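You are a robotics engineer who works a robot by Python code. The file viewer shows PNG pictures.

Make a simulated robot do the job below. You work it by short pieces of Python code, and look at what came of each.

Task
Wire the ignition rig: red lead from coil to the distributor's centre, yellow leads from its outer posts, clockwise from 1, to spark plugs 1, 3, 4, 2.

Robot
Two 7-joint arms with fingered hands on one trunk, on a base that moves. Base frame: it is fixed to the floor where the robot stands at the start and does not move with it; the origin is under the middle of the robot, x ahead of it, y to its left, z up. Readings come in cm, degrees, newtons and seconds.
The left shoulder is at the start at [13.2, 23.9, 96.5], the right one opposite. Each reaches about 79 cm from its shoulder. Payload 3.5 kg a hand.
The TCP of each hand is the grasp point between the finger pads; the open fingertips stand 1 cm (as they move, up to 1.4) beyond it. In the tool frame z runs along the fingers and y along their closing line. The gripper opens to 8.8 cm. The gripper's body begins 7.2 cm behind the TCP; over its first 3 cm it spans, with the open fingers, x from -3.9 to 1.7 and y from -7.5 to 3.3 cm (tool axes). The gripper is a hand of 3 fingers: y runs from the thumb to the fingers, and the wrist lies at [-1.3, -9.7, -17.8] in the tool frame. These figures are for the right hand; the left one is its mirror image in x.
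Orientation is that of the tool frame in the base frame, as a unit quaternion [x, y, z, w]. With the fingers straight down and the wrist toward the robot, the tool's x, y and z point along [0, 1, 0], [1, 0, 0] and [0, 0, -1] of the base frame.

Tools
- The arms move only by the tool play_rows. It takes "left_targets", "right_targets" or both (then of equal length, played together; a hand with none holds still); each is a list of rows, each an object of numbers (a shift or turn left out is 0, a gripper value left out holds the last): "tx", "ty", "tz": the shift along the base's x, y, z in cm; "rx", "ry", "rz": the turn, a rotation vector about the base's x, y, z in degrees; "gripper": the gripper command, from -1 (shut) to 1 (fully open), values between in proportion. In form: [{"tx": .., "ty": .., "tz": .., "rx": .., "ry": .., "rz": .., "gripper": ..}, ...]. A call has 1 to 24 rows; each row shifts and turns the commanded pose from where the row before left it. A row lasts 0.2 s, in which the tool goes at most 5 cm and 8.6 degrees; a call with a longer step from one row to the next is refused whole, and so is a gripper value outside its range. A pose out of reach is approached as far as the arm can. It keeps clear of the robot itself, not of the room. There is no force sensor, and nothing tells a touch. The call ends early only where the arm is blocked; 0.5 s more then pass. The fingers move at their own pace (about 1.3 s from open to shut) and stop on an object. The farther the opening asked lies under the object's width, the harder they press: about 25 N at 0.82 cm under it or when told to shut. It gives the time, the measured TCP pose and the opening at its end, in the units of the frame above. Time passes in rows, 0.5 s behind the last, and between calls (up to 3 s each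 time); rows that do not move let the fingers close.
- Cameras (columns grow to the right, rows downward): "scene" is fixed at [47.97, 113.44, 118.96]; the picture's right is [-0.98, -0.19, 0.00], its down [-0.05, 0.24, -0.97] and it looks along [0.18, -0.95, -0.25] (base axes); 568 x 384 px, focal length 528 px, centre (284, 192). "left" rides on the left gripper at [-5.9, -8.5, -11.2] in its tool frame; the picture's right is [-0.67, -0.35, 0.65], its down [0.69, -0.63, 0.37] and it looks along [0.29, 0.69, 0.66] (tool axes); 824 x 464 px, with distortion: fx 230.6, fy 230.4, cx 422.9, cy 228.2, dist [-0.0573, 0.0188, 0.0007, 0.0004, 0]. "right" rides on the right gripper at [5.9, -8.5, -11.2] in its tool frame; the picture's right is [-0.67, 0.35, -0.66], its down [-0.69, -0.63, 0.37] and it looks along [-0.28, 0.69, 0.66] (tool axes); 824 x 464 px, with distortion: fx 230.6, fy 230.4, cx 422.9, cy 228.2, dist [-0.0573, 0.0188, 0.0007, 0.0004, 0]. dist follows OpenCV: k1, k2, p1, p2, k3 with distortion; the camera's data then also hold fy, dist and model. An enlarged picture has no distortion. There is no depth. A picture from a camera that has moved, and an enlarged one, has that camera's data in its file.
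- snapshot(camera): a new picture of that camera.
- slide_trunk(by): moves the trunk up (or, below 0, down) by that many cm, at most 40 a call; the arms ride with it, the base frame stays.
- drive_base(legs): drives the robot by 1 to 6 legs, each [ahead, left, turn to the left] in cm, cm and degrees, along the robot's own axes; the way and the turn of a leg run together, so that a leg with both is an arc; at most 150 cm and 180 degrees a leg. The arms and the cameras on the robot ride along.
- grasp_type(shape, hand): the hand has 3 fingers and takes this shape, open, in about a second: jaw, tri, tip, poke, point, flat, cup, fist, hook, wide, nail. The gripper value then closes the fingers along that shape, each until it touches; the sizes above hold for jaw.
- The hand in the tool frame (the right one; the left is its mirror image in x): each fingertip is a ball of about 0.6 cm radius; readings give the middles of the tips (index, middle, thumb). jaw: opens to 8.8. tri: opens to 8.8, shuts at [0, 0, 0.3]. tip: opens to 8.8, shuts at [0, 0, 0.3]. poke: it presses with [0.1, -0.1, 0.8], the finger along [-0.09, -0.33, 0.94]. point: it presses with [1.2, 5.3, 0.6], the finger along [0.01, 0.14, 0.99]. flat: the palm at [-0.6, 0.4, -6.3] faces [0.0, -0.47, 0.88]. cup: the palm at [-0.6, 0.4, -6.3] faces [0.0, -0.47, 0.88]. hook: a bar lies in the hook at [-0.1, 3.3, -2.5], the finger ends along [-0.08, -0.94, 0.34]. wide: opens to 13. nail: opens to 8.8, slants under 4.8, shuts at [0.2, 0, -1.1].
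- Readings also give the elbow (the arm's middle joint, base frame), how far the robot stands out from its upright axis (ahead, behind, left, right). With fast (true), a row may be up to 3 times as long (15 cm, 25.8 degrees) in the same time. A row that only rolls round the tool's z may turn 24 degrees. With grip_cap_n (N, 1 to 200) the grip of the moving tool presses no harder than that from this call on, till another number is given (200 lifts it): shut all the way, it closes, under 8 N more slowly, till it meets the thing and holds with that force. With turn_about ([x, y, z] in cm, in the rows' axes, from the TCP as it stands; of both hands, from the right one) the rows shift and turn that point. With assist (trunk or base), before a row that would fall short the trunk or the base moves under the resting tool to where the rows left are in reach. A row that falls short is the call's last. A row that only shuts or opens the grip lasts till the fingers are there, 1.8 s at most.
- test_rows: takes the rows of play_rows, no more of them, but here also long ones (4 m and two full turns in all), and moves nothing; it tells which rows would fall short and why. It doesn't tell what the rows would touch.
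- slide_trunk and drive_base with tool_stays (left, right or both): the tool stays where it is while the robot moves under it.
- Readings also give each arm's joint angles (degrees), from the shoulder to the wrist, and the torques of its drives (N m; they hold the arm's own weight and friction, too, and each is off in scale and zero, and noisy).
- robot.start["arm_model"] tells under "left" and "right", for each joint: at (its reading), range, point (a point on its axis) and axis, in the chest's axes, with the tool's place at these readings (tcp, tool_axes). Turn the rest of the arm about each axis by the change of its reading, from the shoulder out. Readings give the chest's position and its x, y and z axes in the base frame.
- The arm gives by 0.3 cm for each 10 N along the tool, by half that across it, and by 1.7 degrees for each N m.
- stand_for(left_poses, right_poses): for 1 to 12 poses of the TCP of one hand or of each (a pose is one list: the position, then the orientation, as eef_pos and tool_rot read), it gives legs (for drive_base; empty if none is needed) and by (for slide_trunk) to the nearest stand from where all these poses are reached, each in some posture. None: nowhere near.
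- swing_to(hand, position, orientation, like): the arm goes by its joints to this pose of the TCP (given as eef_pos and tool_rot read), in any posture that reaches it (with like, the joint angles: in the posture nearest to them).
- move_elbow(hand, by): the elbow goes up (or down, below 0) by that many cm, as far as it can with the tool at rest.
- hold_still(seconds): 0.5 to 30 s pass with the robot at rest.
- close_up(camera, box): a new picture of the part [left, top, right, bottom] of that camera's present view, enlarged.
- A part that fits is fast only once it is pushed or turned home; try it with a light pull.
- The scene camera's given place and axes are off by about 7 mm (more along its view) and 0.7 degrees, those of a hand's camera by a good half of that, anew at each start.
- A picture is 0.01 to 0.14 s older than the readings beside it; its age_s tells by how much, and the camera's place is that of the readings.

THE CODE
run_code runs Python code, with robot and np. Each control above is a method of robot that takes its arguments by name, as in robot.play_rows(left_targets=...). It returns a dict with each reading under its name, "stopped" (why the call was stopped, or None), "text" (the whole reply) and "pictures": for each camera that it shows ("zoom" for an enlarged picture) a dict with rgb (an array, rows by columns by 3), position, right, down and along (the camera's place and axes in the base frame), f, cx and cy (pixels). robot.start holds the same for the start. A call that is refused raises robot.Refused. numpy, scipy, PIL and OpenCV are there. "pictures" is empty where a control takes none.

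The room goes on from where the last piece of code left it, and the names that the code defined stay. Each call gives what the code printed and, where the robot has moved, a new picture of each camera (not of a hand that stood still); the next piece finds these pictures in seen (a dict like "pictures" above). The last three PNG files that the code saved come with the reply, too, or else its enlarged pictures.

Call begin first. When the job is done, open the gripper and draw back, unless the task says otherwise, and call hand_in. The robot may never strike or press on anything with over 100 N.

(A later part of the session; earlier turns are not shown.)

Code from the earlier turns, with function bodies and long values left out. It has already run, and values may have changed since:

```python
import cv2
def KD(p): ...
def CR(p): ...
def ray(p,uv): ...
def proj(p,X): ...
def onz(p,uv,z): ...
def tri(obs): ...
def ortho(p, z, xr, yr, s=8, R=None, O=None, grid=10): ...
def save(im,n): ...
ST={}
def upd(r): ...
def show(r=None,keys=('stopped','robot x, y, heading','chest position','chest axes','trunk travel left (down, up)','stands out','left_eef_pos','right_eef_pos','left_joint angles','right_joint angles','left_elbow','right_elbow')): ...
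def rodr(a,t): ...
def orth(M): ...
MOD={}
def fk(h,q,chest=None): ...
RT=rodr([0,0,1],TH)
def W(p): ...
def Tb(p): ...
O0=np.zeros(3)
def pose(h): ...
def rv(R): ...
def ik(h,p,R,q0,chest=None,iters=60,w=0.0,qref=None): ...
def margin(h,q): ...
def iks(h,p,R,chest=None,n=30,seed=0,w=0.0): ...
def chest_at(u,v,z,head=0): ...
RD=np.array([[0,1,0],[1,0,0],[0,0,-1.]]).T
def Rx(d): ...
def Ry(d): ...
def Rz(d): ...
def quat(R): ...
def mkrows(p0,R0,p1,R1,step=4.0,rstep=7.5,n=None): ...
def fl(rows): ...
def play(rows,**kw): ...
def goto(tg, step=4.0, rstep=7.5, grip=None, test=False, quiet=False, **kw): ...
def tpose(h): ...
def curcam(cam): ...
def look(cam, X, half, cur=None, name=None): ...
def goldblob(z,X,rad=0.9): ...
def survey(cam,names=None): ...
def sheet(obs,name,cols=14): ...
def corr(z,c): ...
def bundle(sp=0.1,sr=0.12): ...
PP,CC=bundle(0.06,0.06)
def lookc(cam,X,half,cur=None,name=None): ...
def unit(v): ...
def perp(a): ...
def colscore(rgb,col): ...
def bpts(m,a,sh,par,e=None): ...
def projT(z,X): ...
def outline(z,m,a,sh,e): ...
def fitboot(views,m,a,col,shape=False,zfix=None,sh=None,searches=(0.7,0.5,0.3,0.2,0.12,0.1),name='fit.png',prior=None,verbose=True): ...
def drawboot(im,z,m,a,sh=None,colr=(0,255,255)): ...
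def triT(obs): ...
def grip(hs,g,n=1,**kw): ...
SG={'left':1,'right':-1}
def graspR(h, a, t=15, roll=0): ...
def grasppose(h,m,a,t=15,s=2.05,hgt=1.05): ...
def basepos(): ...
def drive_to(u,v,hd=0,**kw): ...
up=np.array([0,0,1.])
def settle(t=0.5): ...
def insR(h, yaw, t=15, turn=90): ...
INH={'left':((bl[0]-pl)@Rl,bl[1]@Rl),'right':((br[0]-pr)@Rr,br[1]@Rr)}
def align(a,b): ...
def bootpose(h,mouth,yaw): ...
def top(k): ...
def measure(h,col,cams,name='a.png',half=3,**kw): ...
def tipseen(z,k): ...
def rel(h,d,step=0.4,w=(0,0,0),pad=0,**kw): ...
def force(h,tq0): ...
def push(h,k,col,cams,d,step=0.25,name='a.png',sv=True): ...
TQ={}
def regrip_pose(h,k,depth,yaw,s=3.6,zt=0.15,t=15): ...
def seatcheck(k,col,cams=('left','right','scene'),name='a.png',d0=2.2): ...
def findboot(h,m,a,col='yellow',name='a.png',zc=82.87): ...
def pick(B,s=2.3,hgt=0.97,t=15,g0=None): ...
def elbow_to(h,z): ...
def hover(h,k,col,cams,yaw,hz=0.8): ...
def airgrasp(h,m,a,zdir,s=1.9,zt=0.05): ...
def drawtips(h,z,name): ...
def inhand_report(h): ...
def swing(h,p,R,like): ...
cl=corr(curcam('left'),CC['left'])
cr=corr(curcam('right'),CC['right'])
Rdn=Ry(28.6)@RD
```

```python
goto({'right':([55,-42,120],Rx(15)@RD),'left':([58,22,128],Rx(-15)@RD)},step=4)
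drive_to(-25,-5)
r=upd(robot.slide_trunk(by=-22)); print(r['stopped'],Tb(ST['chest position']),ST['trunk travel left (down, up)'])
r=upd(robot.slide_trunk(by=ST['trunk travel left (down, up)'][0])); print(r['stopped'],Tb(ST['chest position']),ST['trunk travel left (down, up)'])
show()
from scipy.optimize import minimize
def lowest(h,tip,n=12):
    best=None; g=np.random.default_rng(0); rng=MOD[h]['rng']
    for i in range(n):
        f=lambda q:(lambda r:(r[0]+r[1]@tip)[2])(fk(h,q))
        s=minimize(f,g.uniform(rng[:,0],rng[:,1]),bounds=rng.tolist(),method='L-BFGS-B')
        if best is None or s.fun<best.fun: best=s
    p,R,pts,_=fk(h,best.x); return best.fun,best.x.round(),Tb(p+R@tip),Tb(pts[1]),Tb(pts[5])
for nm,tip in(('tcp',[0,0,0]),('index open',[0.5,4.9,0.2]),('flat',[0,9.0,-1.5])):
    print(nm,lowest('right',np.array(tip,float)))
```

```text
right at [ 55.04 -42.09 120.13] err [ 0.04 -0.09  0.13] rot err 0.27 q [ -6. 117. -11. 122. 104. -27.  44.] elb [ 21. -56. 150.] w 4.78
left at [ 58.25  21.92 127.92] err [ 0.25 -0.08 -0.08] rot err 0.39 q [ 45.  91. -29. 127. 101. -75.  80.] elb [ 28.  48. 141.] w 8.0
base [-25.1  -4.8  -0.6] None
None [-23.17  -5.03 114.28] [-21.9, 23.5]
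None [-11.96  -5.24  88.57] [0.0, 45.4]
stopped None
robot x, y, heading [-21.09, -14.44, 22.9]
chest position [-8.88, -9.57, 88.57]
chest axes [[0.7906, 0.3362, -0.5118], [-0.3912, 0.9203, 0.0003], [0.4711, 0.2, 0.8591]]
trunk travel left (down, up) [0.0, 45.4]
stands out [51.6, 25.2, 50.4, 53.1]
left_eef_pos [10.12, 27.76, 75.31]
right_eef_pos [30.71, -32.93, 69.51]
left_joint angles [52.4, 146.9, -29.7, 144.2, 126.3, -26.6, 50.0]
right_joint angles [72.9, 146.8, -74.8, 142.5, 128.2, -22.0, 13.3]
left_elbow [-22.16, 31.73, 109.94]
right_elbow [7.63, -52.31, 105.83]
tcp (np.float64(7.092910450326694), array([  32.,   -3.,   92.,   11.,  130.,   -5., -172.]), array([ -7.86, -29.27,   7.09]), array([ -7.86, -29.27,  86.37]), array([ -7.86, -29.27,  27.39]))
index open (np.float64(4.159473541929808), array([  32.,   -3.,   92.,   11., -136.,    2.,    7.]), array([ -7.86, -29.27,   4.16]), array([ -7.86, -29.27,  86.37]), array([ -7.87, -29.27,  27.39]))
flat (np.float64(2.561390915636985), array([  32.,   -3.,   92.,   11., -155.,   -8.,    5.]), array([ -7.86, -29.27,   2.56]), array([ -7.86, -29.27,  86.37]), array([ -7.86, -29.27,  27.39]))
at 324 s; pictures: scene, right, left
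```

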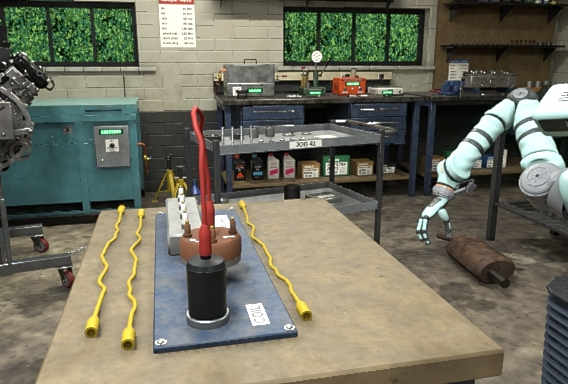

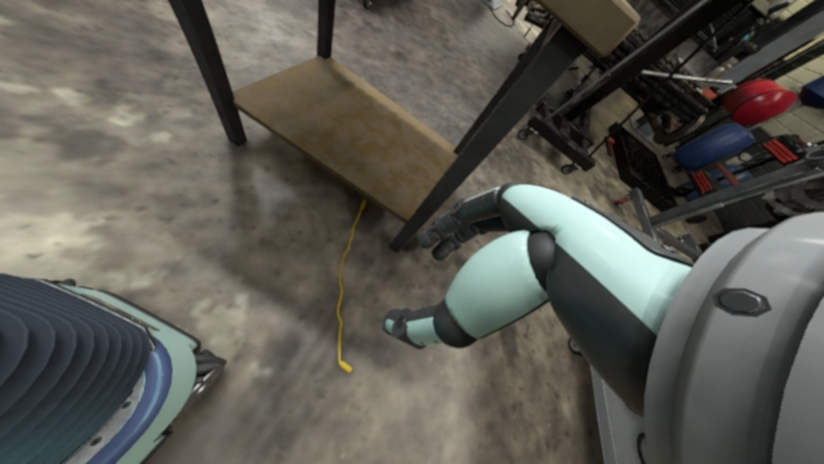

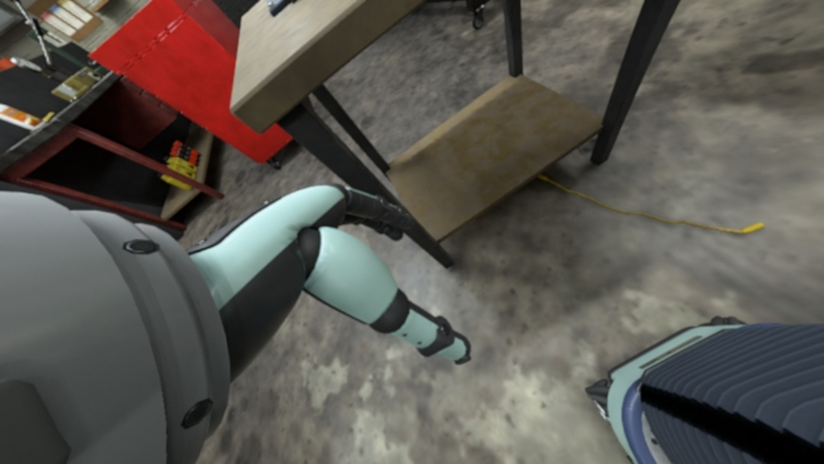

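```python
def base2T(off):
    u,v,hd=basepos(); return np.array([u,v,0])+Rz(hd)@np.array(off,float)
def lowpose(h,off,z,spin,tip=np.zeros(3)):
    # tool orientation with the wrist->tip line along shoulder->tip; spin about the vertical (deg, robot frame)
    u,v,hd=basepos(); P=base2T([off[0],off[1],z]); sh=base2T([17.2,SG[h]*24.4,86.4])
    w=np.array([SG[h]*1.27,-9.7,-17.8]); R=Rz(hd+spin)@RD
    R=Rz(hd+spin)@align(RD@unit(tip-w),-up)@RD
    R=align(-up,unit(P-sh))@R
    return P-R@tip,R
for spin in (-90,0,90,180):
    p,R=lowpose('right',[22,-34],12,spin)
    s=iks('right',W(p),RT@R,n=14,w=0.3)
    print(spin,[(round(m),q.round().tolist()) for m,q,pts in s[:4]])
```

```text
-90 [(26, [47.0, 33.0, -121.0, 54.0, 23.0, -39.0, -143.0]), (23, [10.0, 0.0, 20.0, 54.0, -9.0, -35.0, 99.0]), (22, [11.0, -1.0, 23.0, 54.0, -10.0, -35.0, 95.0]), (11, [9.0, 3.0, 15.0, 53.0, 153.0, 36.0, -95.0])]
0 [(52, [16.0, 29.0, -45.0, 54.0, -11.0, -31.0, 80.0]), (51, [15.0, 28.0, -42.0, 54.0, -12.0, -31.0, 76.0]), (24, [10.0, 1.0, 19.0, 53.0, 2.0, -22.0, -7.0]), (18, [13.0, -5.0, 32.0, 54.0, 8.0, -22.0, -27.0])]
90 [(52, [26.0, 36.0, -72.0, 54.0, -2.0, -22.0, 4.0]), (52, [25.0, 35.0, -68.0, 54.0, 0.0, -22.0, -2.0]), (46, [12.0, 23.0, -27.0, 54.0, 20.0, -24.0, -62.0]), (44, [11.0, 21.0, -23.0, 54.0, 22.0, -25.0, -68.0])]
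180 [(52, [32.0, 37.0, -85.0, 54.0, 26.0, -29.0, -96.0]), (52, [32.0, 37.0, -85.0, 54.0, 26.0, -29.0, -97.0]), (52, [31.0, 37.0, -84.0, 54.0, 26.0, -29.0, -97.0]), (7, [38.0, -16.0, 98.0, 54.0, -5.0, -38.0, 114.0])]
at 324 s; pictures: none, as the robot has not moved
```

```python
p,R=lowpose('right',[28,-38],30,0)
swing('right',p,R,[5,35,-35,95,-10,-50,80])
for z in (16,11,9,8,7.3):
    p,R=lowpose('right',[22,-34],z,0)
    r=goto({'right':(p,R)},step=2.5); print(z,ST['chest position'],ST['trunk travel left (down, up)'])
    if r['stopped']: break
print(r['text'])
```

```text
ik [ -3.  50. -29. 108.   8. -64.  74.] 0.0 [-18.47 -51.4   68.3 ]
None [-2.2, 51.8, -30.4, 109.1, 7.5, -64.5, 77.0] [  2.53 -43.13  30.04] [-17.84 -51.91  68.64]
right at [ -3.55 -39.19  15.91] err [-0.11 -0.14 -0.09] rot err 0.35 q [  9.  35. -41.  72.  -5. -41.  75.] elb [-16. -45.  62.] w 4.78
16 [-8.91, -9.47, 88.38] [0.0, 45.4]
right at [ -3.41 -38.92  11.17] err [0.03 0.14 0.17] rot err 0.19 q [ 16.  27. -41.  51. -13. -29.  76.] elb [-13. -40.  58.] w 4.78
11 [-8.91, -9.47, 88.39] [0.0, 45.4]
right at [ -3.45 -39.1    8.92] err [-0.   -0.04 -0.08] rot err 0.44 q [ 21.  21. -39.  35. -26. -19.  81.] elb [-11. -37.  57.] w 4.78
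9 [-8.91, -9.46, 88.39] [0.0, 45.4]
right at [ -3.35 -38.99   7.98] err [ 0.09  0.07 -0.02] rot err 0.48 q [ 25.  17. -35.  23. -42. -13.  90.] elb [ -9. -35.  57.] w 4.78
8 [-8.91, -9.46, 88.38] [0.0, 45.4]
right at [ -3.33 -39.03   7.57] err [0.11 0.03 0.27] rot err 0.43 q [ 27.  15. -33.  18. -54. -11.  99.] elb [ -7. -34.  57.] w 4.78
7.3 [-8.91, -9.45, 88.38] [0.0, 45.4]
time_s: 334.3
left_eef_pos: [10.12, 27.95, 75.24]
left_tool_rot: [0.532, 0.831, -0.15, 0.059]
left_gripper_width: 8.0
left_shape: jaw
left_fingertips: [[-0.53, 4.96, 0.19], [0.9, 4.96, 0.27], [0.02, -5.03, 0.09]]
left_joint angles: [52.7, 146.9, -29.8, 144.2, 126.4, -26.8, 50.1]
left_joint torques: [2.05, 4.55, 4.27, -2.29, -0.02, 0.25, -0.02]
left_elbow: [-22.46, 31.6, 109.72]
right_eef_pos: [12.51, -37.12, 7.57]
right_tool_rot: [0.549, 0.801, -0.234, -0.043]
right_gripper_width: 4.78
right_shape: jaw
right_fingertips: [[0.46, 3.02, 0.33], [-0.96, 3.11, 0.32], [-0.01, -3.11, 0.24]]
right_joint angles: [26.6, 15.0, -33.2, 18.4, -53.6, -11.2, 99.3]
right_joint torques: [0.48, 2.18, -0.04, 0.45, -0.06, 0.01, 0.08]
right_elbow: [6.78, -34.18, 56.56]
right hand out of reach, approached as far as the arm can: row 1 (row 1: the arm is stretched; short by 0.4 cm and 0.0 degrees)
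right joints allow a turn about the tool's z of: [10.0, 0.0]
trunk travel left (down, up): [0.0, 45.4]
robot x, y, heading: [-21.08, -14.43, 22.9]
stands out: [51.6, 25.2, 50.5, 37.2]
chest position: [-8.91, -9.45, 88.38]
chest axes: [[0.7895, 0.3355, -0.5138], [-0.3912, 0.9203, -0.0002], [0.4728, 0.2012, 0.8579]]
at 334 s; pictures: scene, right
```

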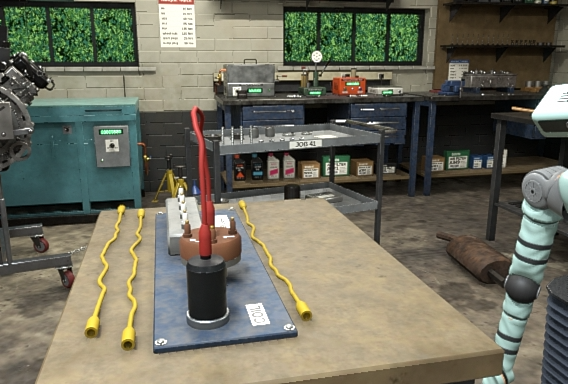

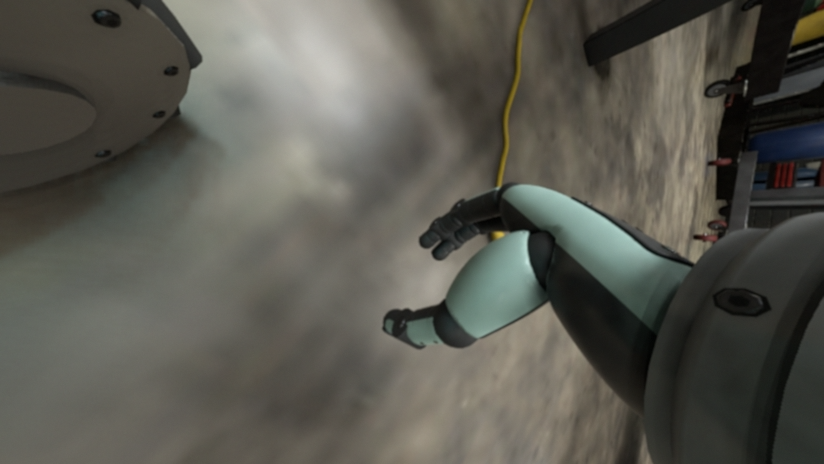

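```python
p,R=lowpose('right',[24,-38],18,0); goto({'right':(p,R)},step=3)
wr=np.array([-1.27,-9.69,-17.79]); SHP={}
for shp in ('flat','cup','point','hook','wide','nail','tip','tri','fist','poke'):
    r=upd(robot.grasp_type(shape=shp,hand='right')); settle(0.5); out=[]
    for g in ((1,0.3,-0.3,-0.9) if shp in('flat','cup','hook','wide','nail') else (1,-0.6)):
        if g<1: grip('right',g,n=2,grip_cap_n=8)
        t=np.array(ST['right_fingertips']); SHP[shp,g]=t
        print(shp,g,ST['right_gripper_width'],t.tolist(),np.linalg.norm(t-wr,axis=1))
r=upd(robot.grasp_type(shape='jaw',hand='right'))
```

```text
right at [ -1.59 -42.99  18.25] err [-0.11  0.09  0.25] rot err 0.49 q [  4.  34. -28.  77.  -2. -42.  62.] elb [-18. -45.  63.] w 4.78
flat 1 8.06 [[0.98, 7.98, -2.08], [-0.85, 8.9, -1.56], [3.46, 4.79, -3.88]] [23.75 24.68 20.63]
flat 0.3 8.06 [[0.98, 7.98, -2.08], [-0.85, 8.9, -1.56], [3.39, 4.83, -4.0]] [23.75 24.68 20.56]
flat -0.3 8.06 [[0.98, 7.98, -2.08], [-0.85, 8.9, -1.56], [3.39, 4.83, -4.0]] [23.75 24.68 20.56]
flat -0.9 8.06 [[0.98, 7.98, -2.08], [-0.85, 8.9, -1.56], [3.39, 4.83, -4.0]] [23.75 24.68 20.56]
cup 1 5.78 [[1.62, 8.26, -2.21], [-0.75, 9.21, -1.99], [4.53, 3.4, -2.97]] [23.94 24.64 20.61]
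cup 0.3 3.97 [[1.45, 7.46, -1.5], [-0.78, 8.35, -1.03], [4.53, 3.4, -2.97]] [23.81 24.63 20.61]
cup -0.3 1.9 [[1.36, 6.42, -0.68], [-0.82, 6.97, 0.01], [4.53, 3.4, -2.97]] [23.65 24.38 20.61]
cup -0.9 0.21 [[1.02, 4.89, -0.08], [-0.72, 5.54, 0.6], [4.36, 3.46, -2.88]] [23.05 23.88 20.66]
point 1 8.05 [[1.09, 5.27, -0.1], [-0.75, -0.57, -4.77], [1.5, 2.65, -2.14]] [23.29 15.9  20.12]
point -0.6 8.05 [[1.09, 5.27, -0.1], [-0.75, -0.57, -4.77], [1.5, 2.65, -2.14]] [23.29 15.9  20.12]
hook 1 3.97 [[0.66, 2.8, -1.4], [-0.95, 3.14, -0.78], [4.16, 4.04, -3.46]] [20.7  21.31 20.58]
hook 0.3 2.58 [[0.57, 1.27, -2.3], [-0.96, 1.48, -1.91], [3.97, 4.1, -3.43]] [19.06 19.42 20.59]
hook -0.3 1.39 [[0.59, 0.68, -3.31], [-0.89, 0.71, -2.99], [4.11, 4.1, -3.5]] [17.91 18.09 20.57]
hook -0.9 0.45 [[0.6, 0.37, -4.22], [-0.9, 0.34, -3.88], [3.6, 4.38, -3.62]] [17.   17.15 20.55]
wide 1 12.95 [[0.5, 7.06, -1.18], [-0.85, 7.09, -1.15], [0.09, -7.07, -1.24]] [23.66 23.64 16.81]
wide 0.3 8.27 [[0.48, 4.64, 0.38], [-0.94, 4.76, 0.32], [-0.01, -4.78, 0.15]] [23.21 23.17 18.64]
wide -0.3 4.41 [[0.48, 2.98, 0.3], [-0.97, 2.76, 0.35], [0.0, -2.89, 0.29]] [22.15 22.   19.36]
wide -0.9 0.45 [[0.51, 0.94, 0.28], [-0.88, 0.89, 0.38], [0.02, -0.94, 0.33]] [21.04 21.03 20.16]
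nail 1 8.33 [[-0.03, 4.86, 0.16], [-0.74, -0.38, -3.94], [0.11, -4.98, 0.15]] [23.14 16.7  18.6 ]
nail 0.3 5.77 [[0.01, 3.42, -0.52], [-0.66, -0.29, -4.03], [0.0, -3.52, -0.55]] [21.72 16.68 18.35]
nail -0.3 3.18 [[0.05, 2.17, -1.07], [-0.75, -0.27, -3.92], [0.09, -2.4, -1.24]] [20.54 16.77 18.14]
nail -0.9 0.5 [[0.27, 0.8, -1.12], [-0.69, -0.3, -4.07], [0.21, -0.84, -1.21]] [19.76 16.64 18.85]
tip 1 8.79 [[-0.04, 4.86, 0.24], [-0.69, -0.3, -4.07], [0.0, -4.96, 0.16]] [23.2  16.64 18.61]
tip -0.6 1.95 [[0.13, 1.46, 0.32], [-0.78, -0.29, -3.98], [-0.04, -1.58, 0.2]] [21.31 16.71 19.77]
tri 1 8.73 [[0.66, 4.62, 0.4], [-0.81, 4.92, 0.42], [0.03, -5.03, 0.17]] [23.22 23.35 18.6 ]
tri -0.6 1.55 [[0.71, 1.33, 0.34], [-0.88, 1.3, 0.22], [0.18, -1.26, 0.23]] [21.31 21.1  19.95]
fist 1 8.07 [[0.48, -0.43, -4.78], [-0.75, -0.59, -4.88], [1.7, 1.56, -1.7]] [16.06 15.8  19.86]
fist -0.6 8.07 [[0.48, -0.43, -4.78], [-0.75, -0.59, -4.88], [1.7, 1.56, -1.7]] [16.06 15.8  19.86]
poke 1 0.01 [[0.23, -0.09, 0.2], [-0.75, -0.35, -4.0], [0.59, -0.28, -3.4]] [20.45 16.66 17.29]
poke -0.6 0.01 [[0.21, 0.07, 0.18], [-0.75, -0.35, -4.0], [0.53, -0.27, -3.36]] [20.5  16.66 17.33]
at 414 s; pictures: scene, right
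```

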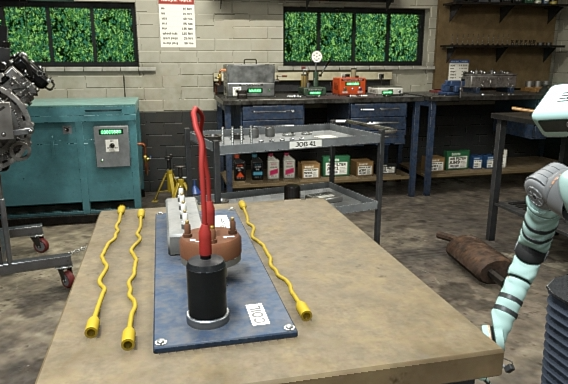

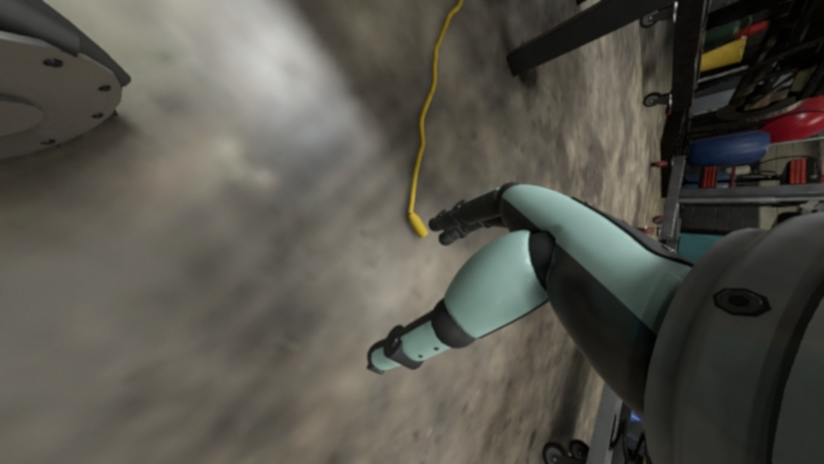

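```python
z1=lookc('right',[8,-50,1],5,name='a.png')
z2=lookc('left',[62,-22,1],8,name='b.png')
cr=corr(curcam('right'),CC['right']); cl=corr(curcam('left'),CC['left'])
save(np.hstack([ortho(cr,0.4,(-10,80),(-70,0),s=8,grid=10,R=RT,O=O0),ortho(cl,0.4,(-10,80),(-70,0),s=8,grid=10,R=RT,O=O0)]),'c.png')
```

```text
at 418 s; pictures: a.png, b.png, c.png
```

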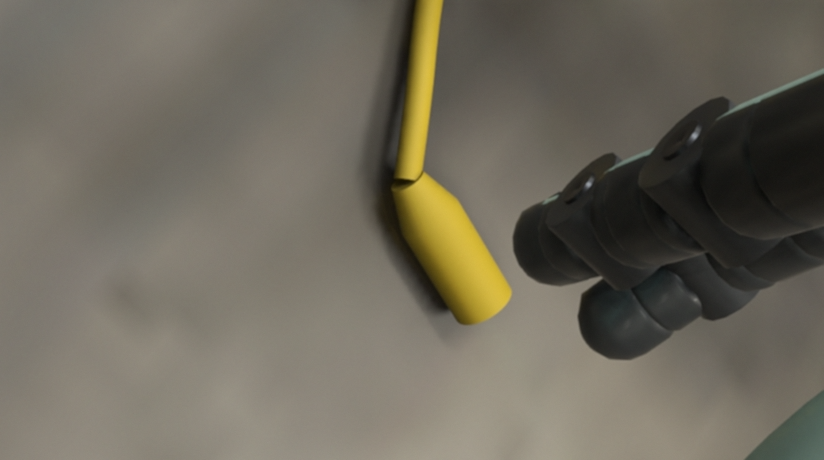

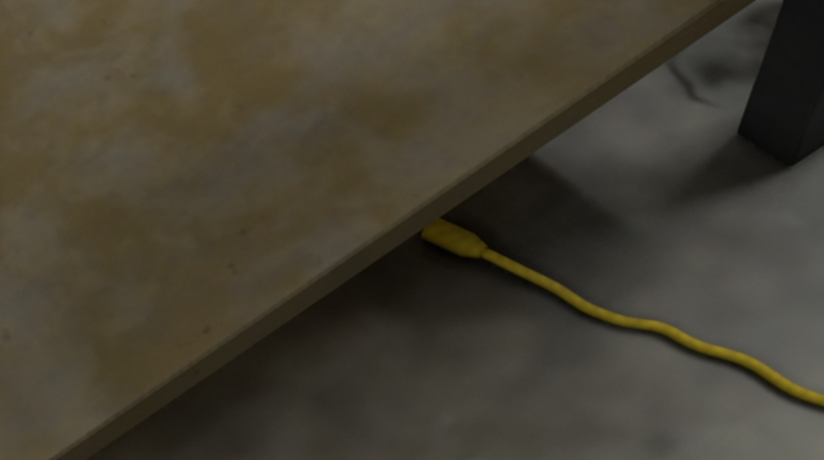

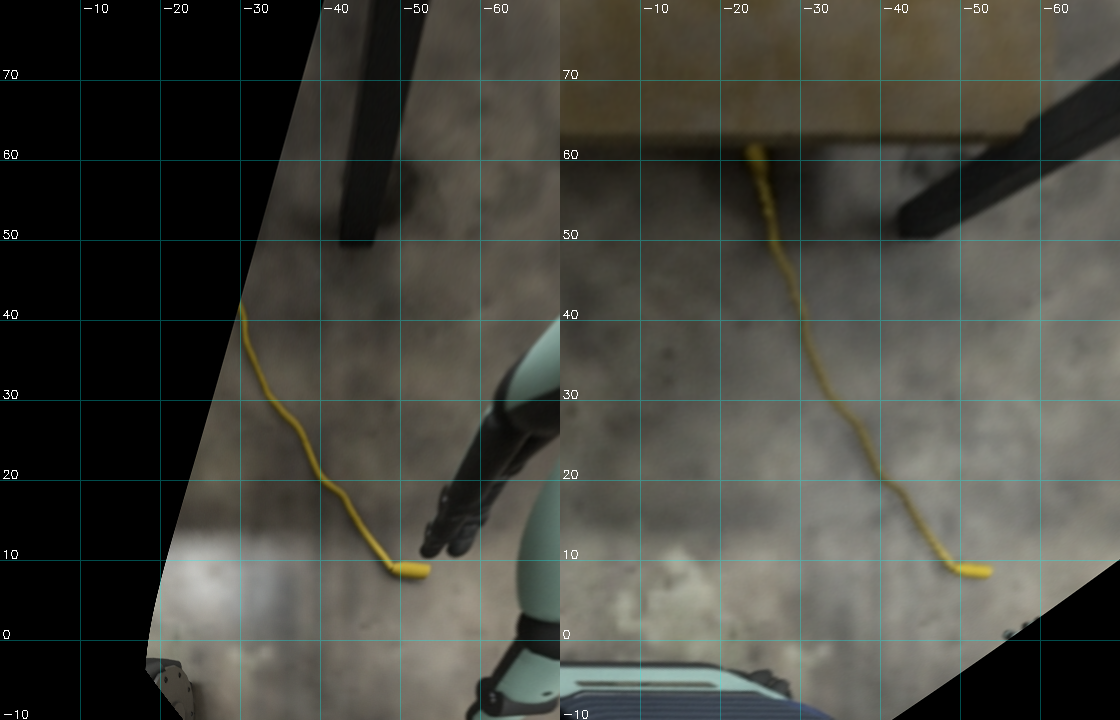

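```python
p,R=lowpose('right',[28,-40],32,0); goto({'right':(p,R)},step=4)
goto({'right':(base2T([38,-40,62]),Rz(-20)@Ry(5)@RD)},step=4)
r=upd(robot.slide_trunk(by=30))
goto({'right':(base2T([42,-42,112]),Rz(-50)@Rx(10)@RD)},step=4)
show()
cr=corr(curcam('right'),CC['right']); cs=corr(curcam('scene'),CC['scene'])
save(np.hstack([ortho(cr,0,(-100,140),(-220,20),s=3,grid=20,R=RT,O=O0),ortho(cs,0,(-100,140),(-220,20),s=3,grid=20,R=RT,O=O0)]),'a.png')
z=robot.close_up(camera='scene',box=[180,105,400,215])['pictures']['zoom']; save(cv2.resize(z['rgb'],None,fx=2,fy=2,interpolation=cv2.INTER_CUBIC),'b.png')
```

```text
right at [  2.29 -44.99  31.8 ] err [-0.2   0.13 -0.2 ] rot err 0.24 q [ -9.  44. -18. 112.   8. -64.  63.] elb [-22. -50.  68.] w 8.19
right at [ 10.69 -45.61  55.99] err [-1.81 -0.39 -6.01] rot err 5.71 q [-64.  93.  44. 144.  33. -58. 110.] elb [-11. -59.  95.] w 8.19
right at [ 16.32 -47.14 111.91] err [-0.15  0.13 -0.09] rot err 0.43 q [ -1. 132.  -4. 125.  93. -59. 121.] elb [-18. -52. 142.] w 8.19
stopped None
robot x, y, heading [-21.08, -14.43, 22.9]
chest position [-21.15, -14.65, 122.36]
chest axes [[0.9183, 0.3904, -0.0661], [-0.3912, 0.9203, 0.0002], [0.0609, 0.0257, 0.9978]]
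trunk travel left (down, up) [-30.0, 15.4]
stands out [51.6, 24.8, 50.2, 54.3]
left_eef_pos [10.05, 27.9, 105.19]
right_eef_pos [33.76, -36.72, 111.91]
left_joint angles [-41.7, 143.3, 27.9, 111.8, 121.7, -24.7, 50.6]
right_joint angles [-1.1, 131.9, -3.6, 125.1, 93.2, -59.1, 121.4]
left_elbow [-21.28, 31.82, 140.65]
right_elbow [4.48, -54.47, 142.11]
at 432 s; pictures: scene, right, left, a.png, b.png
```

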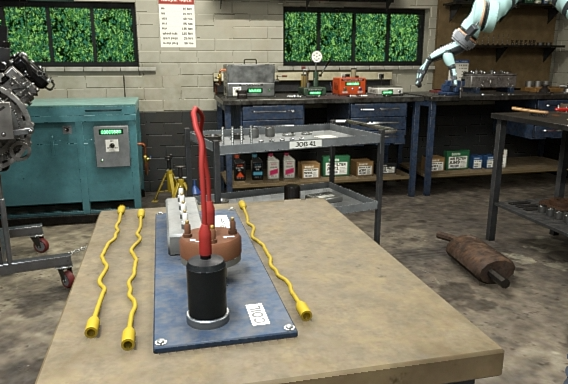

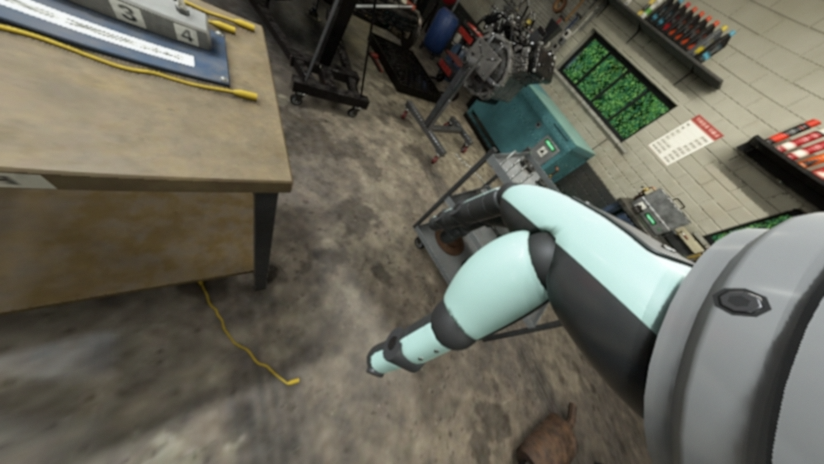

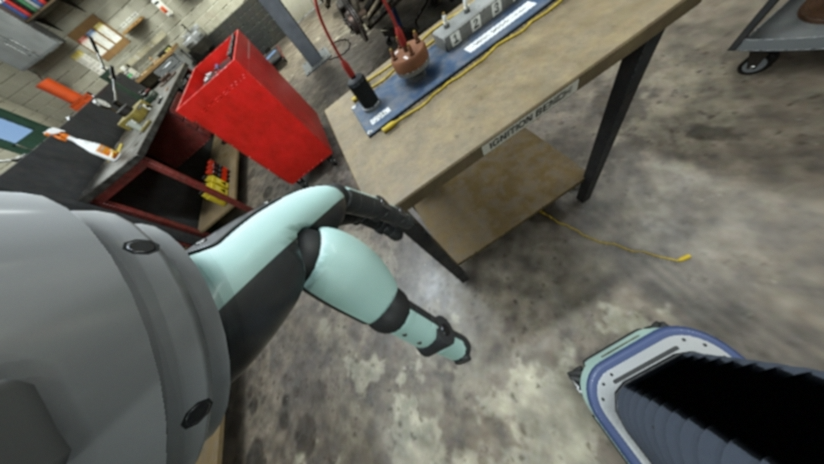

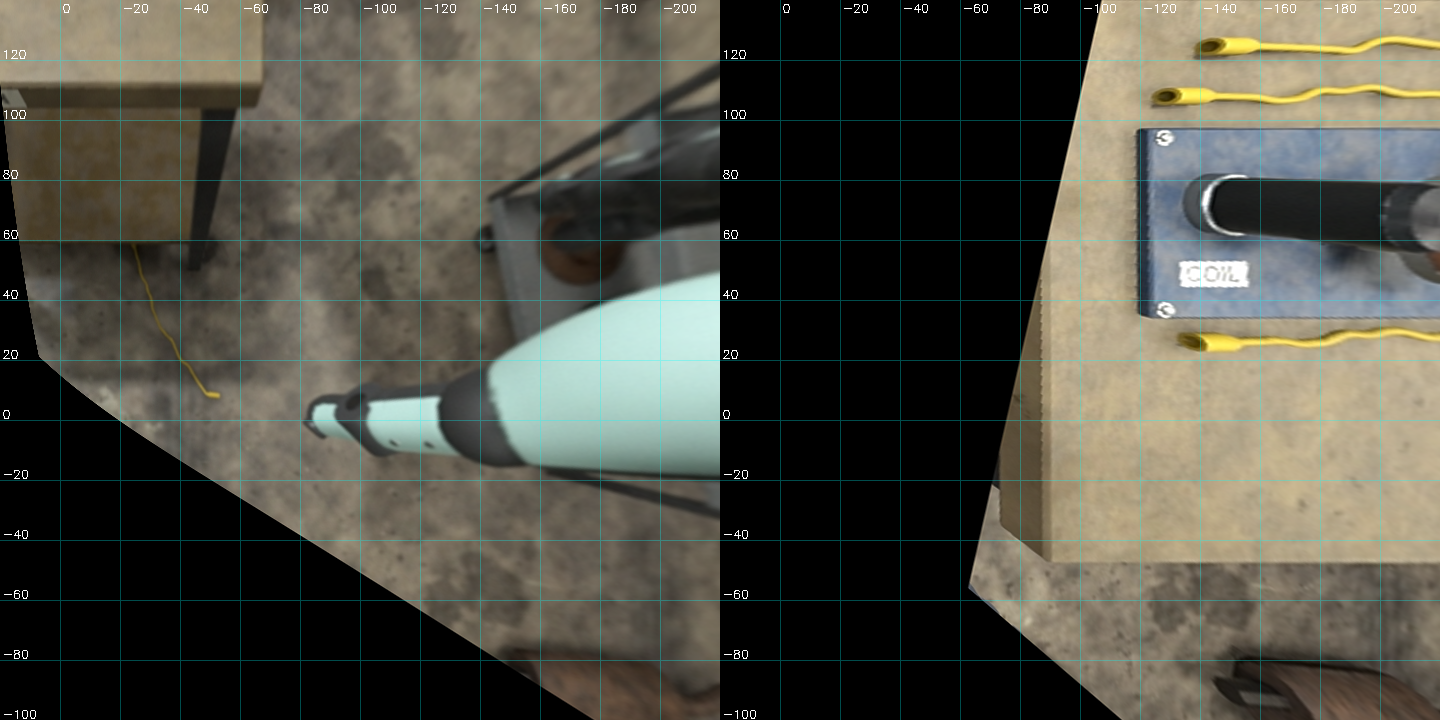

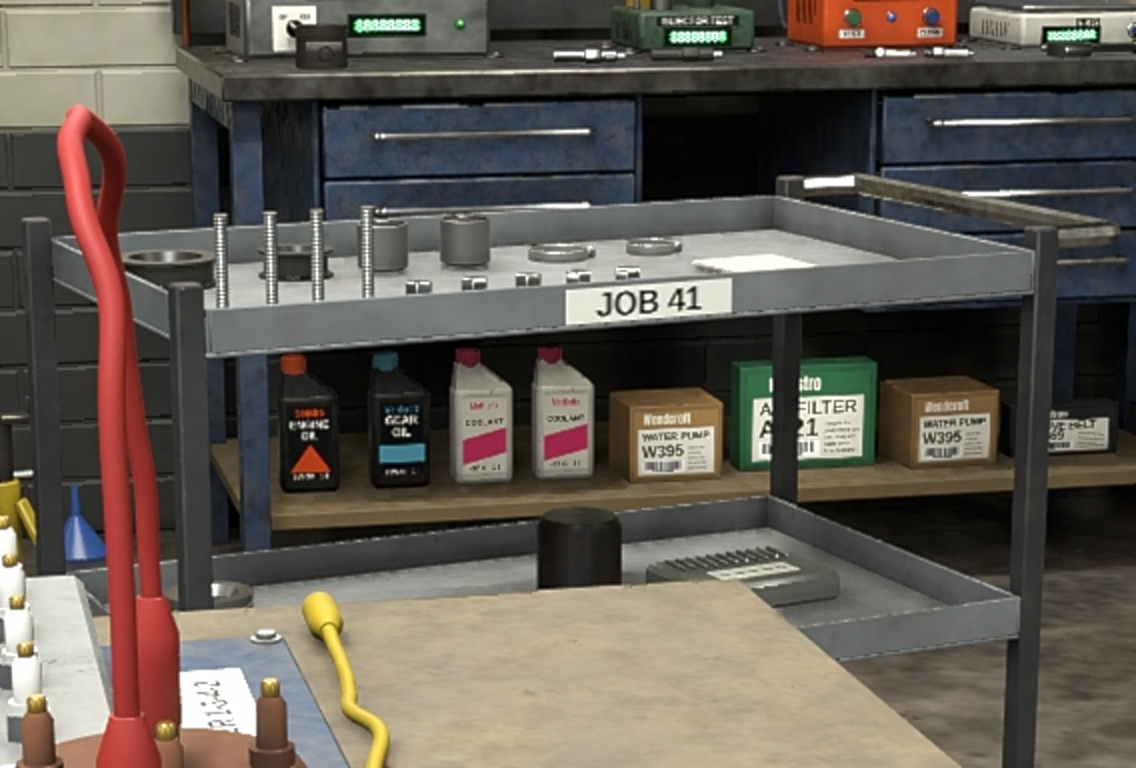

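```python
r=upd(robot.slide_trunk(by=-8))
GOOD=[45,55,-30,105,55,-85,90]
swing('left',base2T([52,24,112]),Rx(-20)@Ry(-10)@RD,GOOD)
swing('right',base2T([52,-26,112]),Rx(20)@Ry(-10)@RD,GOOD)
drive_to(-25,6); drive_to(8,6)
# left hand: hook, tool x along +v so the scene camera looks through the ring
r=upd(robot.grasp_type(shape='hook',hand='left'))
goto({'left':([62,22,100],Ry(-25)@RD),'right':([62,0,102],insR('right',10,t=0))})
ims=[]
for g in (1,0.3,-0.3,-1):
    grip('left',g,n=3,grip_cap_n=10); p,R=tpose('left')
    z=lookc('scene',p+R@np.array([0,1,-4]),7); im=np.ascontiguousarray(z['rgb']).copy()
    for y in range(-4,9,2):
        for zz in range(-10,3,2):
            uv=projT(z,p+R@np.array([0.9,y,zz]))[0]; cv2.circle(im,tuple(uv.round().astype(int).tolist()),2,(255,0,0) if (y==0 and zz==0) else (255,255,0),-1)
    ims.append(im); print(g,ST['left_gripper_width'],ST['left_fingertips'])
save(np.vstack([np.hstack(ims[:2]),np.hstack(ims[2:])]),'a.png')
z=lookc('right',p+R@np.array([0,1,-4]),6,name='b.png')
```

```text
ik [ 55.  73. -14. 119.  97. -94.  88.] 0.0 [ -1.38  44.24 111.92]
None [55.5, 75.4, -16.4, 119.8, 96.7, -90.7, 88.5] [ 27.07  18.61 111.98] [ -1.93  44.66 113.21]
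ik [ 52.  76. -12. 118.  98. -90.  83.] 0.0 [ -3.77 -55.61 112.34]
None [52.9, 78.9, -14.6, 118.3, 99.0, -86.4, 82.7] [ 26.74 -31.33 111.94] [ -4.33 -56.   113.34]
base [-24.3   5.7   0.1] None
base [ 8.2  6.4 -0.1] None
left at [ 61.87  22.19 100.05] err [-0.13  0.19  0.05] rot err 0.22 q [  56.   53.  -42.  128.   50. -104.  101.] elb [ 36.  49. 104.] w 3.98
right at [ 61.96  -0.01 101.71] err [-0.04 -0.01 -0.29] rot err 0.38 q [ 26.  28. -16. 113.  59. -34.  86.] elb [ 27. -30.  89.] w 8.19
1 3.98 [[-0.68, 2.85, -1.44], [0.75, 3.11, -0.9], [-4.1, 4.07, -3.5]]
0.3 2.61 [[-0.6, 1.37, -2.34], [0.73, 1.49, -1.87], [-4.22, 4.1, -3.4]]
-0.3 1.4 [[-0.65, 0.68, -3.31], [0.8, 0.85, -2.89], [-4.22, 4.1, -3.4]]
-1 0.22 [[-0.54, 0.3, -4.37], [0.91, 0.31, -4.26], [-3.66, 4.32, -3.68]]
at 457 s; pictures: scene, right, left, a.png, b.png
```

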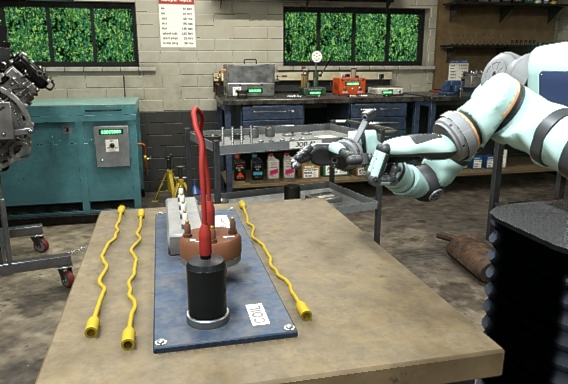

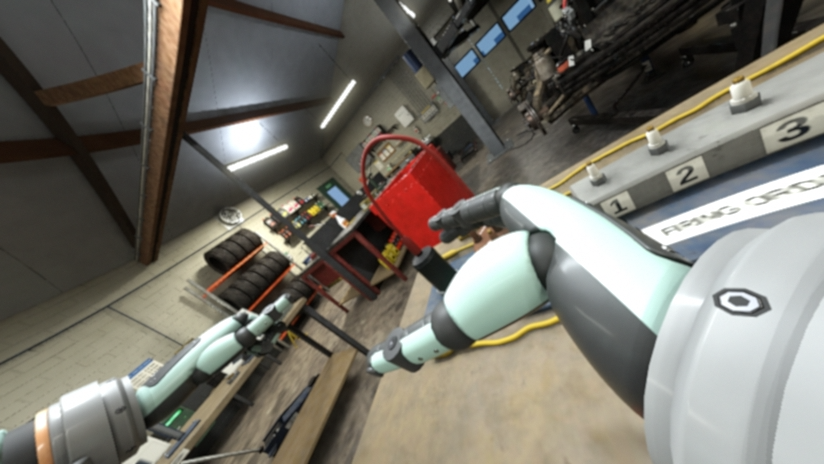

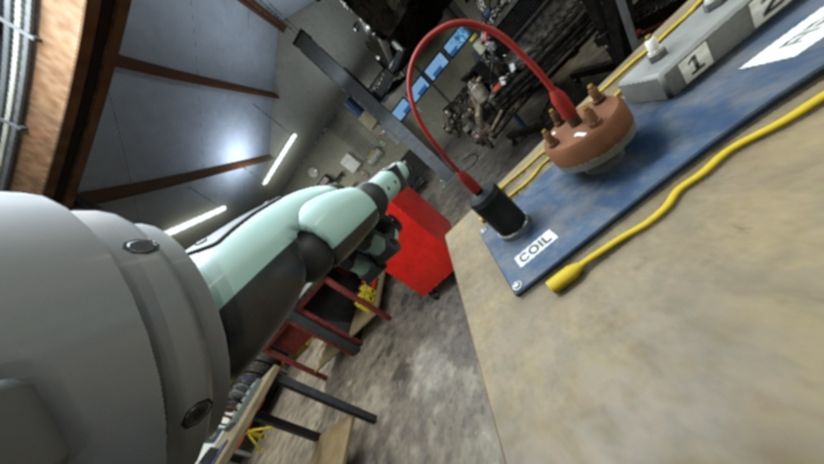

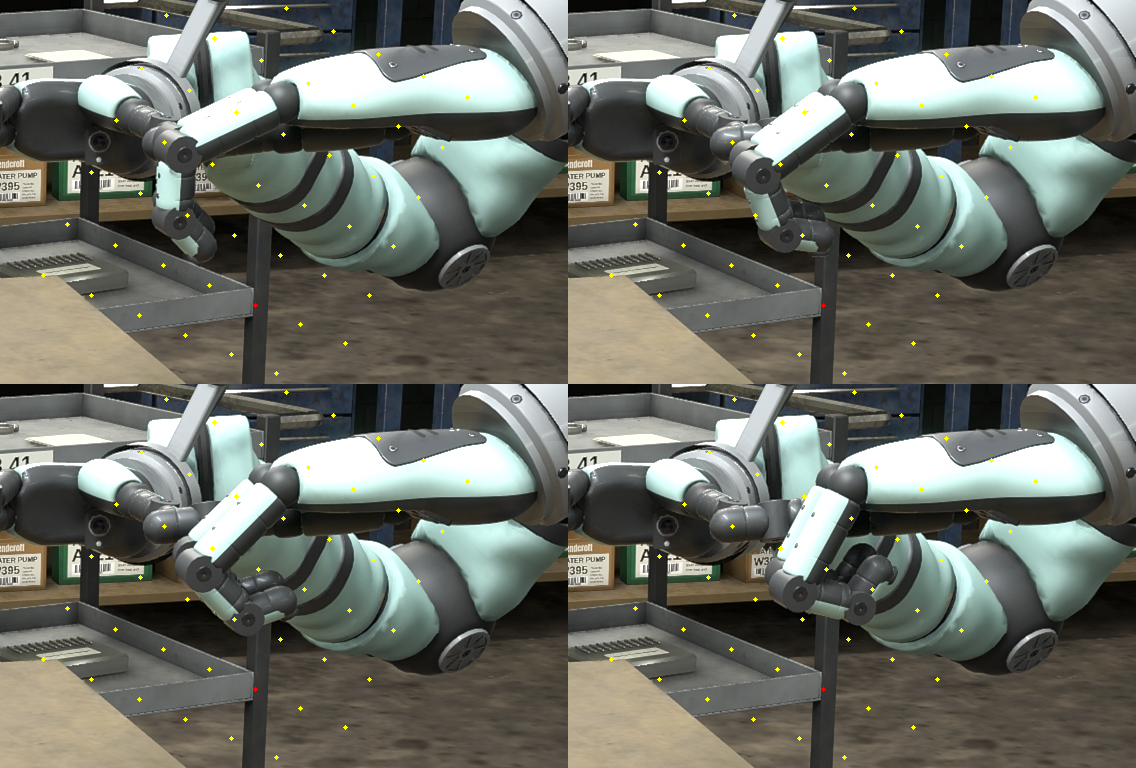

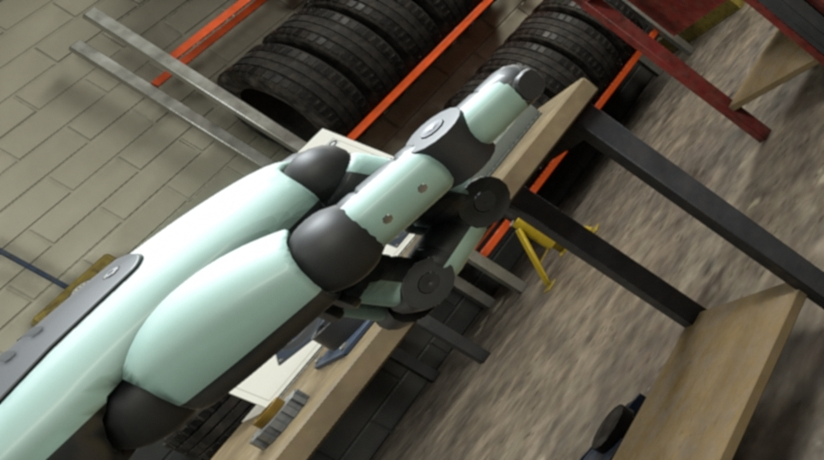

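```python
r=upd(robot.move_elbow(hand='right',by=10))
grip('right',-0.2,n=2,grip_cap_n=8)
goto({'right':([62,-20,100],insR('right',0,t=0,turn=45))},step=4)
gr=grasppose('right',[70.3,-45.3,83],[0,-1,0],t=5,s=2.0)
goto({'right':([66,-42,94],gr[1])},step=4)
goto({'right':(gr[0]+4*up,gr[1])}); settle()
br=findboot('right',[70.3,-45.3,83],[0,-1,0],zc=82.92)
cr=corr(curcam('right'),CC['right']); save(ortho(cr,82.1,(55,85),(-60,-25),s=20,grid=5,R=RT,O=O0),'b.png')
```

```text
right at [ 62.07 -19.86 100.21] err [0.07 0.14 0.21] rot err 0.29 q [ 118.   88. -131.  105.    0.   16.  149.] elb [ 29. -42. 127.] w 3.41
right at [ 65.11 -36.99  95.46] err [-0.89  5.01  1.46] rot err 12.59 q [ 124.   81. -148.   88.  -48.   20.  171.] elb [ 31. -40. 128.] w 3.41
right at [ 70.35 -43.32  86.88] err [ 0.05 -0.02 -0.17] rot err 0.31 q [ 101.   69. -138.   64.  -44.   17.  164.] elb [ 37. -38. 121.] w 3.41
mouth [ 70.08 -44.16  83.13] axis [-0.035, -0.999, -0.003] n [81] med 0.004 sd [0.015, 0.015, 0.026, 0.004, 0.006] 
  on table [ 70.19 -44.28  82.92]
at 468 s; pictures: scene, right, a.png, b.png
```

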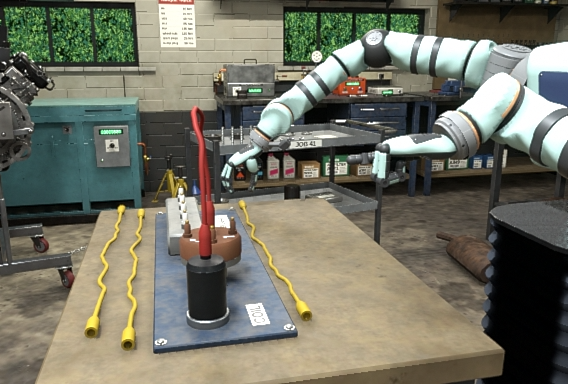

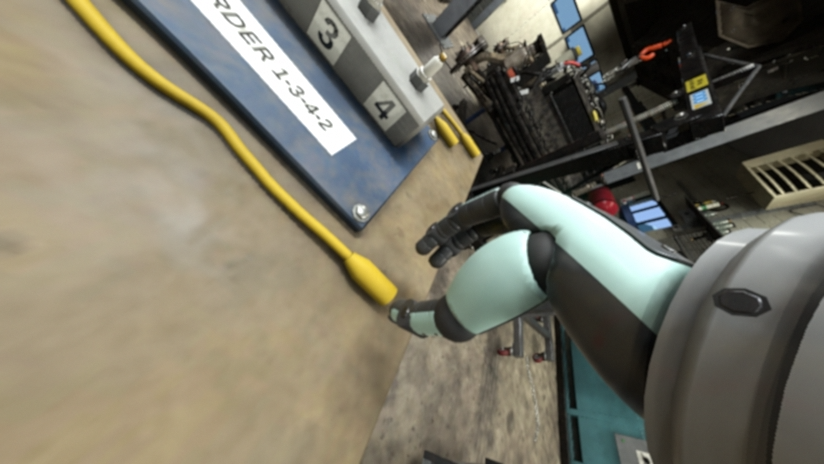

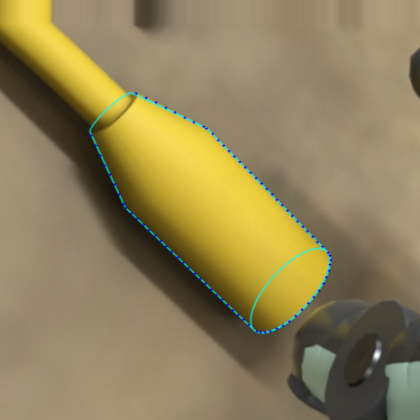

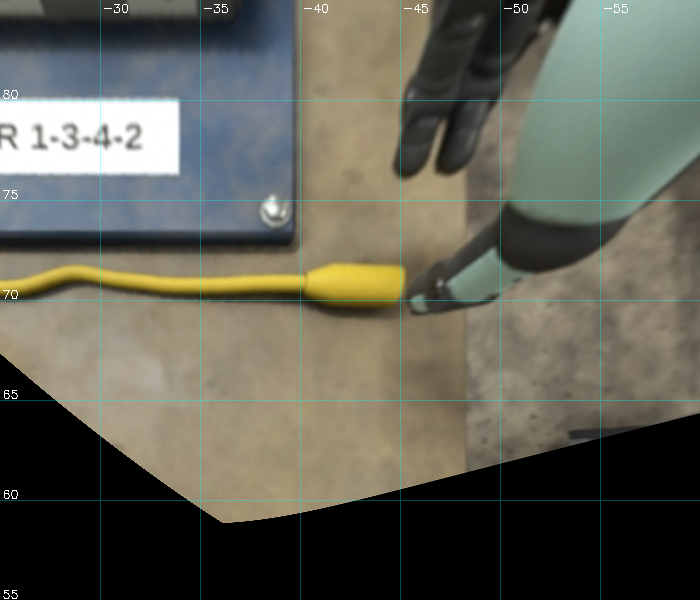

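```python
def play(rows,**kw):
    n=len(next(iter(rows.values()))); r=None
    for i in range(0,n,24):
        r=upd(robot.play_rows(**{h+'_targets':fl(v[i:i+24]) for h,v in rows.items()},**kw))
        bad=[l for l in r['text'].split('\n') if 'out of reach' in l or 'short' in l or 'blocked' in l]
        if bad: print('!!',bad); r['stopped']=r['stopped'] or 'short'
        if r['stopped']: print('STOPPED',r['stopped']); break
    return r
p,R=tpose('right'); goto({'right':(p+np.array([-4,-3,16]),R)},step=4)
swing('right',np.array([64,-44,106.]),gr[1],[60,65,-55,95,70,-85,75])
gr=grasppose('right',*br,t=5,s=2.0,hgt=1.1)
goto({'right':(gr[0]+2.5*up,gr[1])},step=3); settle()
TQ['right']=np.array(ST['right_joint torques'])
goto({'right':gr},step=0.5); settle(); print(force('right',TQ['right']),ST['right_fingertips'])
p,R=tpose('right'); INH['right']=((br[0]-p)@R,br[1]@R); inhand_report('right')
z=lookc('right',p,3,name='a.png')
```

```text
right at [ 66.34 -46.45 102.95] err [-0.03 -0.28  0.09] rot err 0.00 q [ 126.   86. -138.   74.  -68.   41.  164.] elb [ 29. -41. 128.] w 3.41
ik [ 62.  92. -42.  83. 106. -75.  31.] 0.0 [ 26.08 -45.6  118.75]
None [62.1, 92.1, -42.1, 83.2, 107.1, -74.8, 30.3] [ 64.05 -44.15 105.96] [ 25.65 -45.63 118.92]
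right at [ 70.15 -42.13  85.85] err [-0.11  0.15  0.25] rot err 0.11 q [ 53.  69. -48.  67.  83. -53.  28.] elb [ 32. -42. 108.] w 3.41
right at [ 70.28 -42.33  83.05] err [ 0.02 -0.04 -0.05] rot err 0.32 q [ 52.  66. -48.  64.  81. -50.  25.] elb [ 32. -42. 107.] w 3.47
[ 0.59 -0.05 -4.25] [[0.46, 2.28, 0.3], [-0.92, 2.33, 0.31], [-0.01, -2.37, 0.35]]
   (s, outward offset) idx/mid/thumb [(2.39, -0.21), (1.01, -0.1), (1.91, -0.22)] t=5 w 3.47 [[0.46, 2.28, 0.3], [-0.92, 2.33, 0.31], [-0.01, -2.37, 0.35]]
at 479 s; pictures: scene, right, a.png
```

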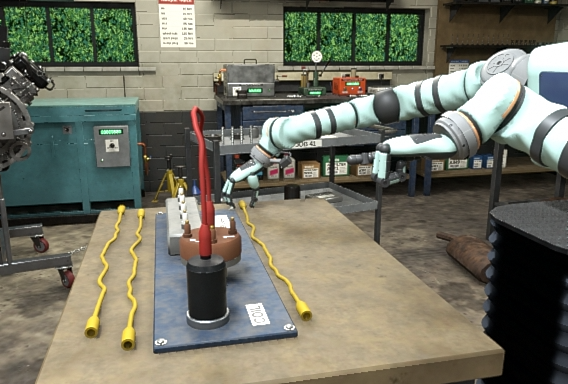

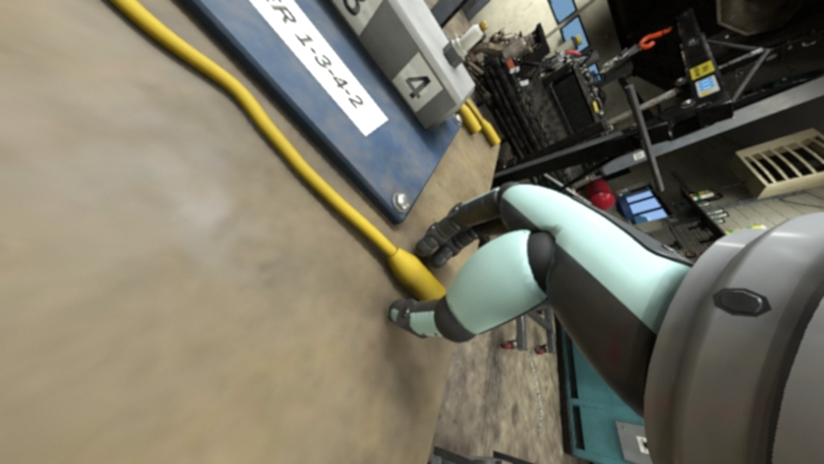

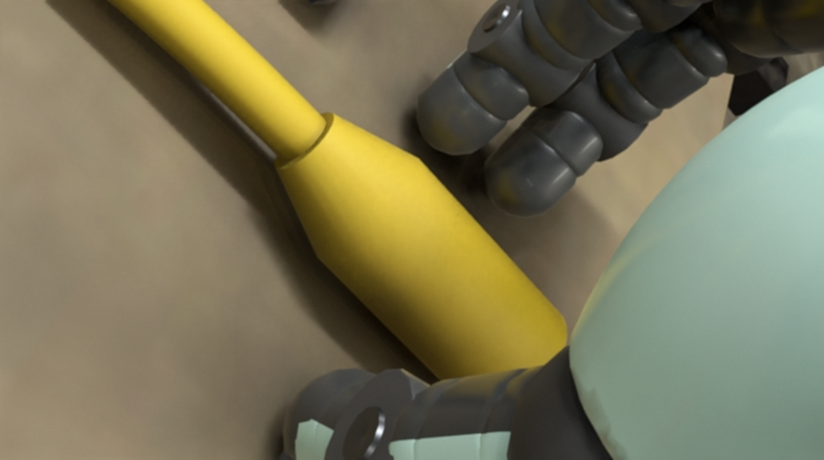

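```python
rel('right',[0,0,0.25],pad=2); print(tpose('right')[0])
grip('right',-0.5); grip('right',-1,n=3,grip_cap_n=8); print(ST['right_gripper_width'],ST['right_fingertips'])
z=lookc('right',p,3,name='a.png')
p,R=tpose('right')
goto({'right':(np.array([67.5,-45,83.8]),R)},step=1.0)
goto({'right':(np.array([64,-51.6,83.6]),graspR('right',[-0.1,-1,0],5))},step=1.0)
print(ST['right_gripper_width'],ST['right_fingertips'])
p,R=tpose('right'); z=lookc('right',p,3,name='b.png'); z=lookc('scene',p,4,name='c.png')
```

```text
[ 70.45 -42.3   83.27]
1.43 [[0.5, 1.23, 0.26], [-1.03, 1.16, 0.29], [0.03, -1.32, 0.24]]
right at [ 67.35 -45.02  83.64] err [-0.15 -0.02 -0.16] rot err 0.00 q [ 47.  73. -46.  69.  84. -48.  23.] elb [ 30. -43. 108.] w 1.38
right at [ 64.04 -51.72  83.52] err [ 0.04 -0.12 -0.08] rot err 0.46 q [ 41.  77. -43.  65.  92. -45.  14.] elb [ 27. -45. 109.] w 1.38
1.38 [[0.5, 1.23, 0.26], [-1.03, 1.16, 0.29], [0.03, -1.32, 0.24]]
at 486 s; pictures: scene, right, a.png, b.png, c.png
```

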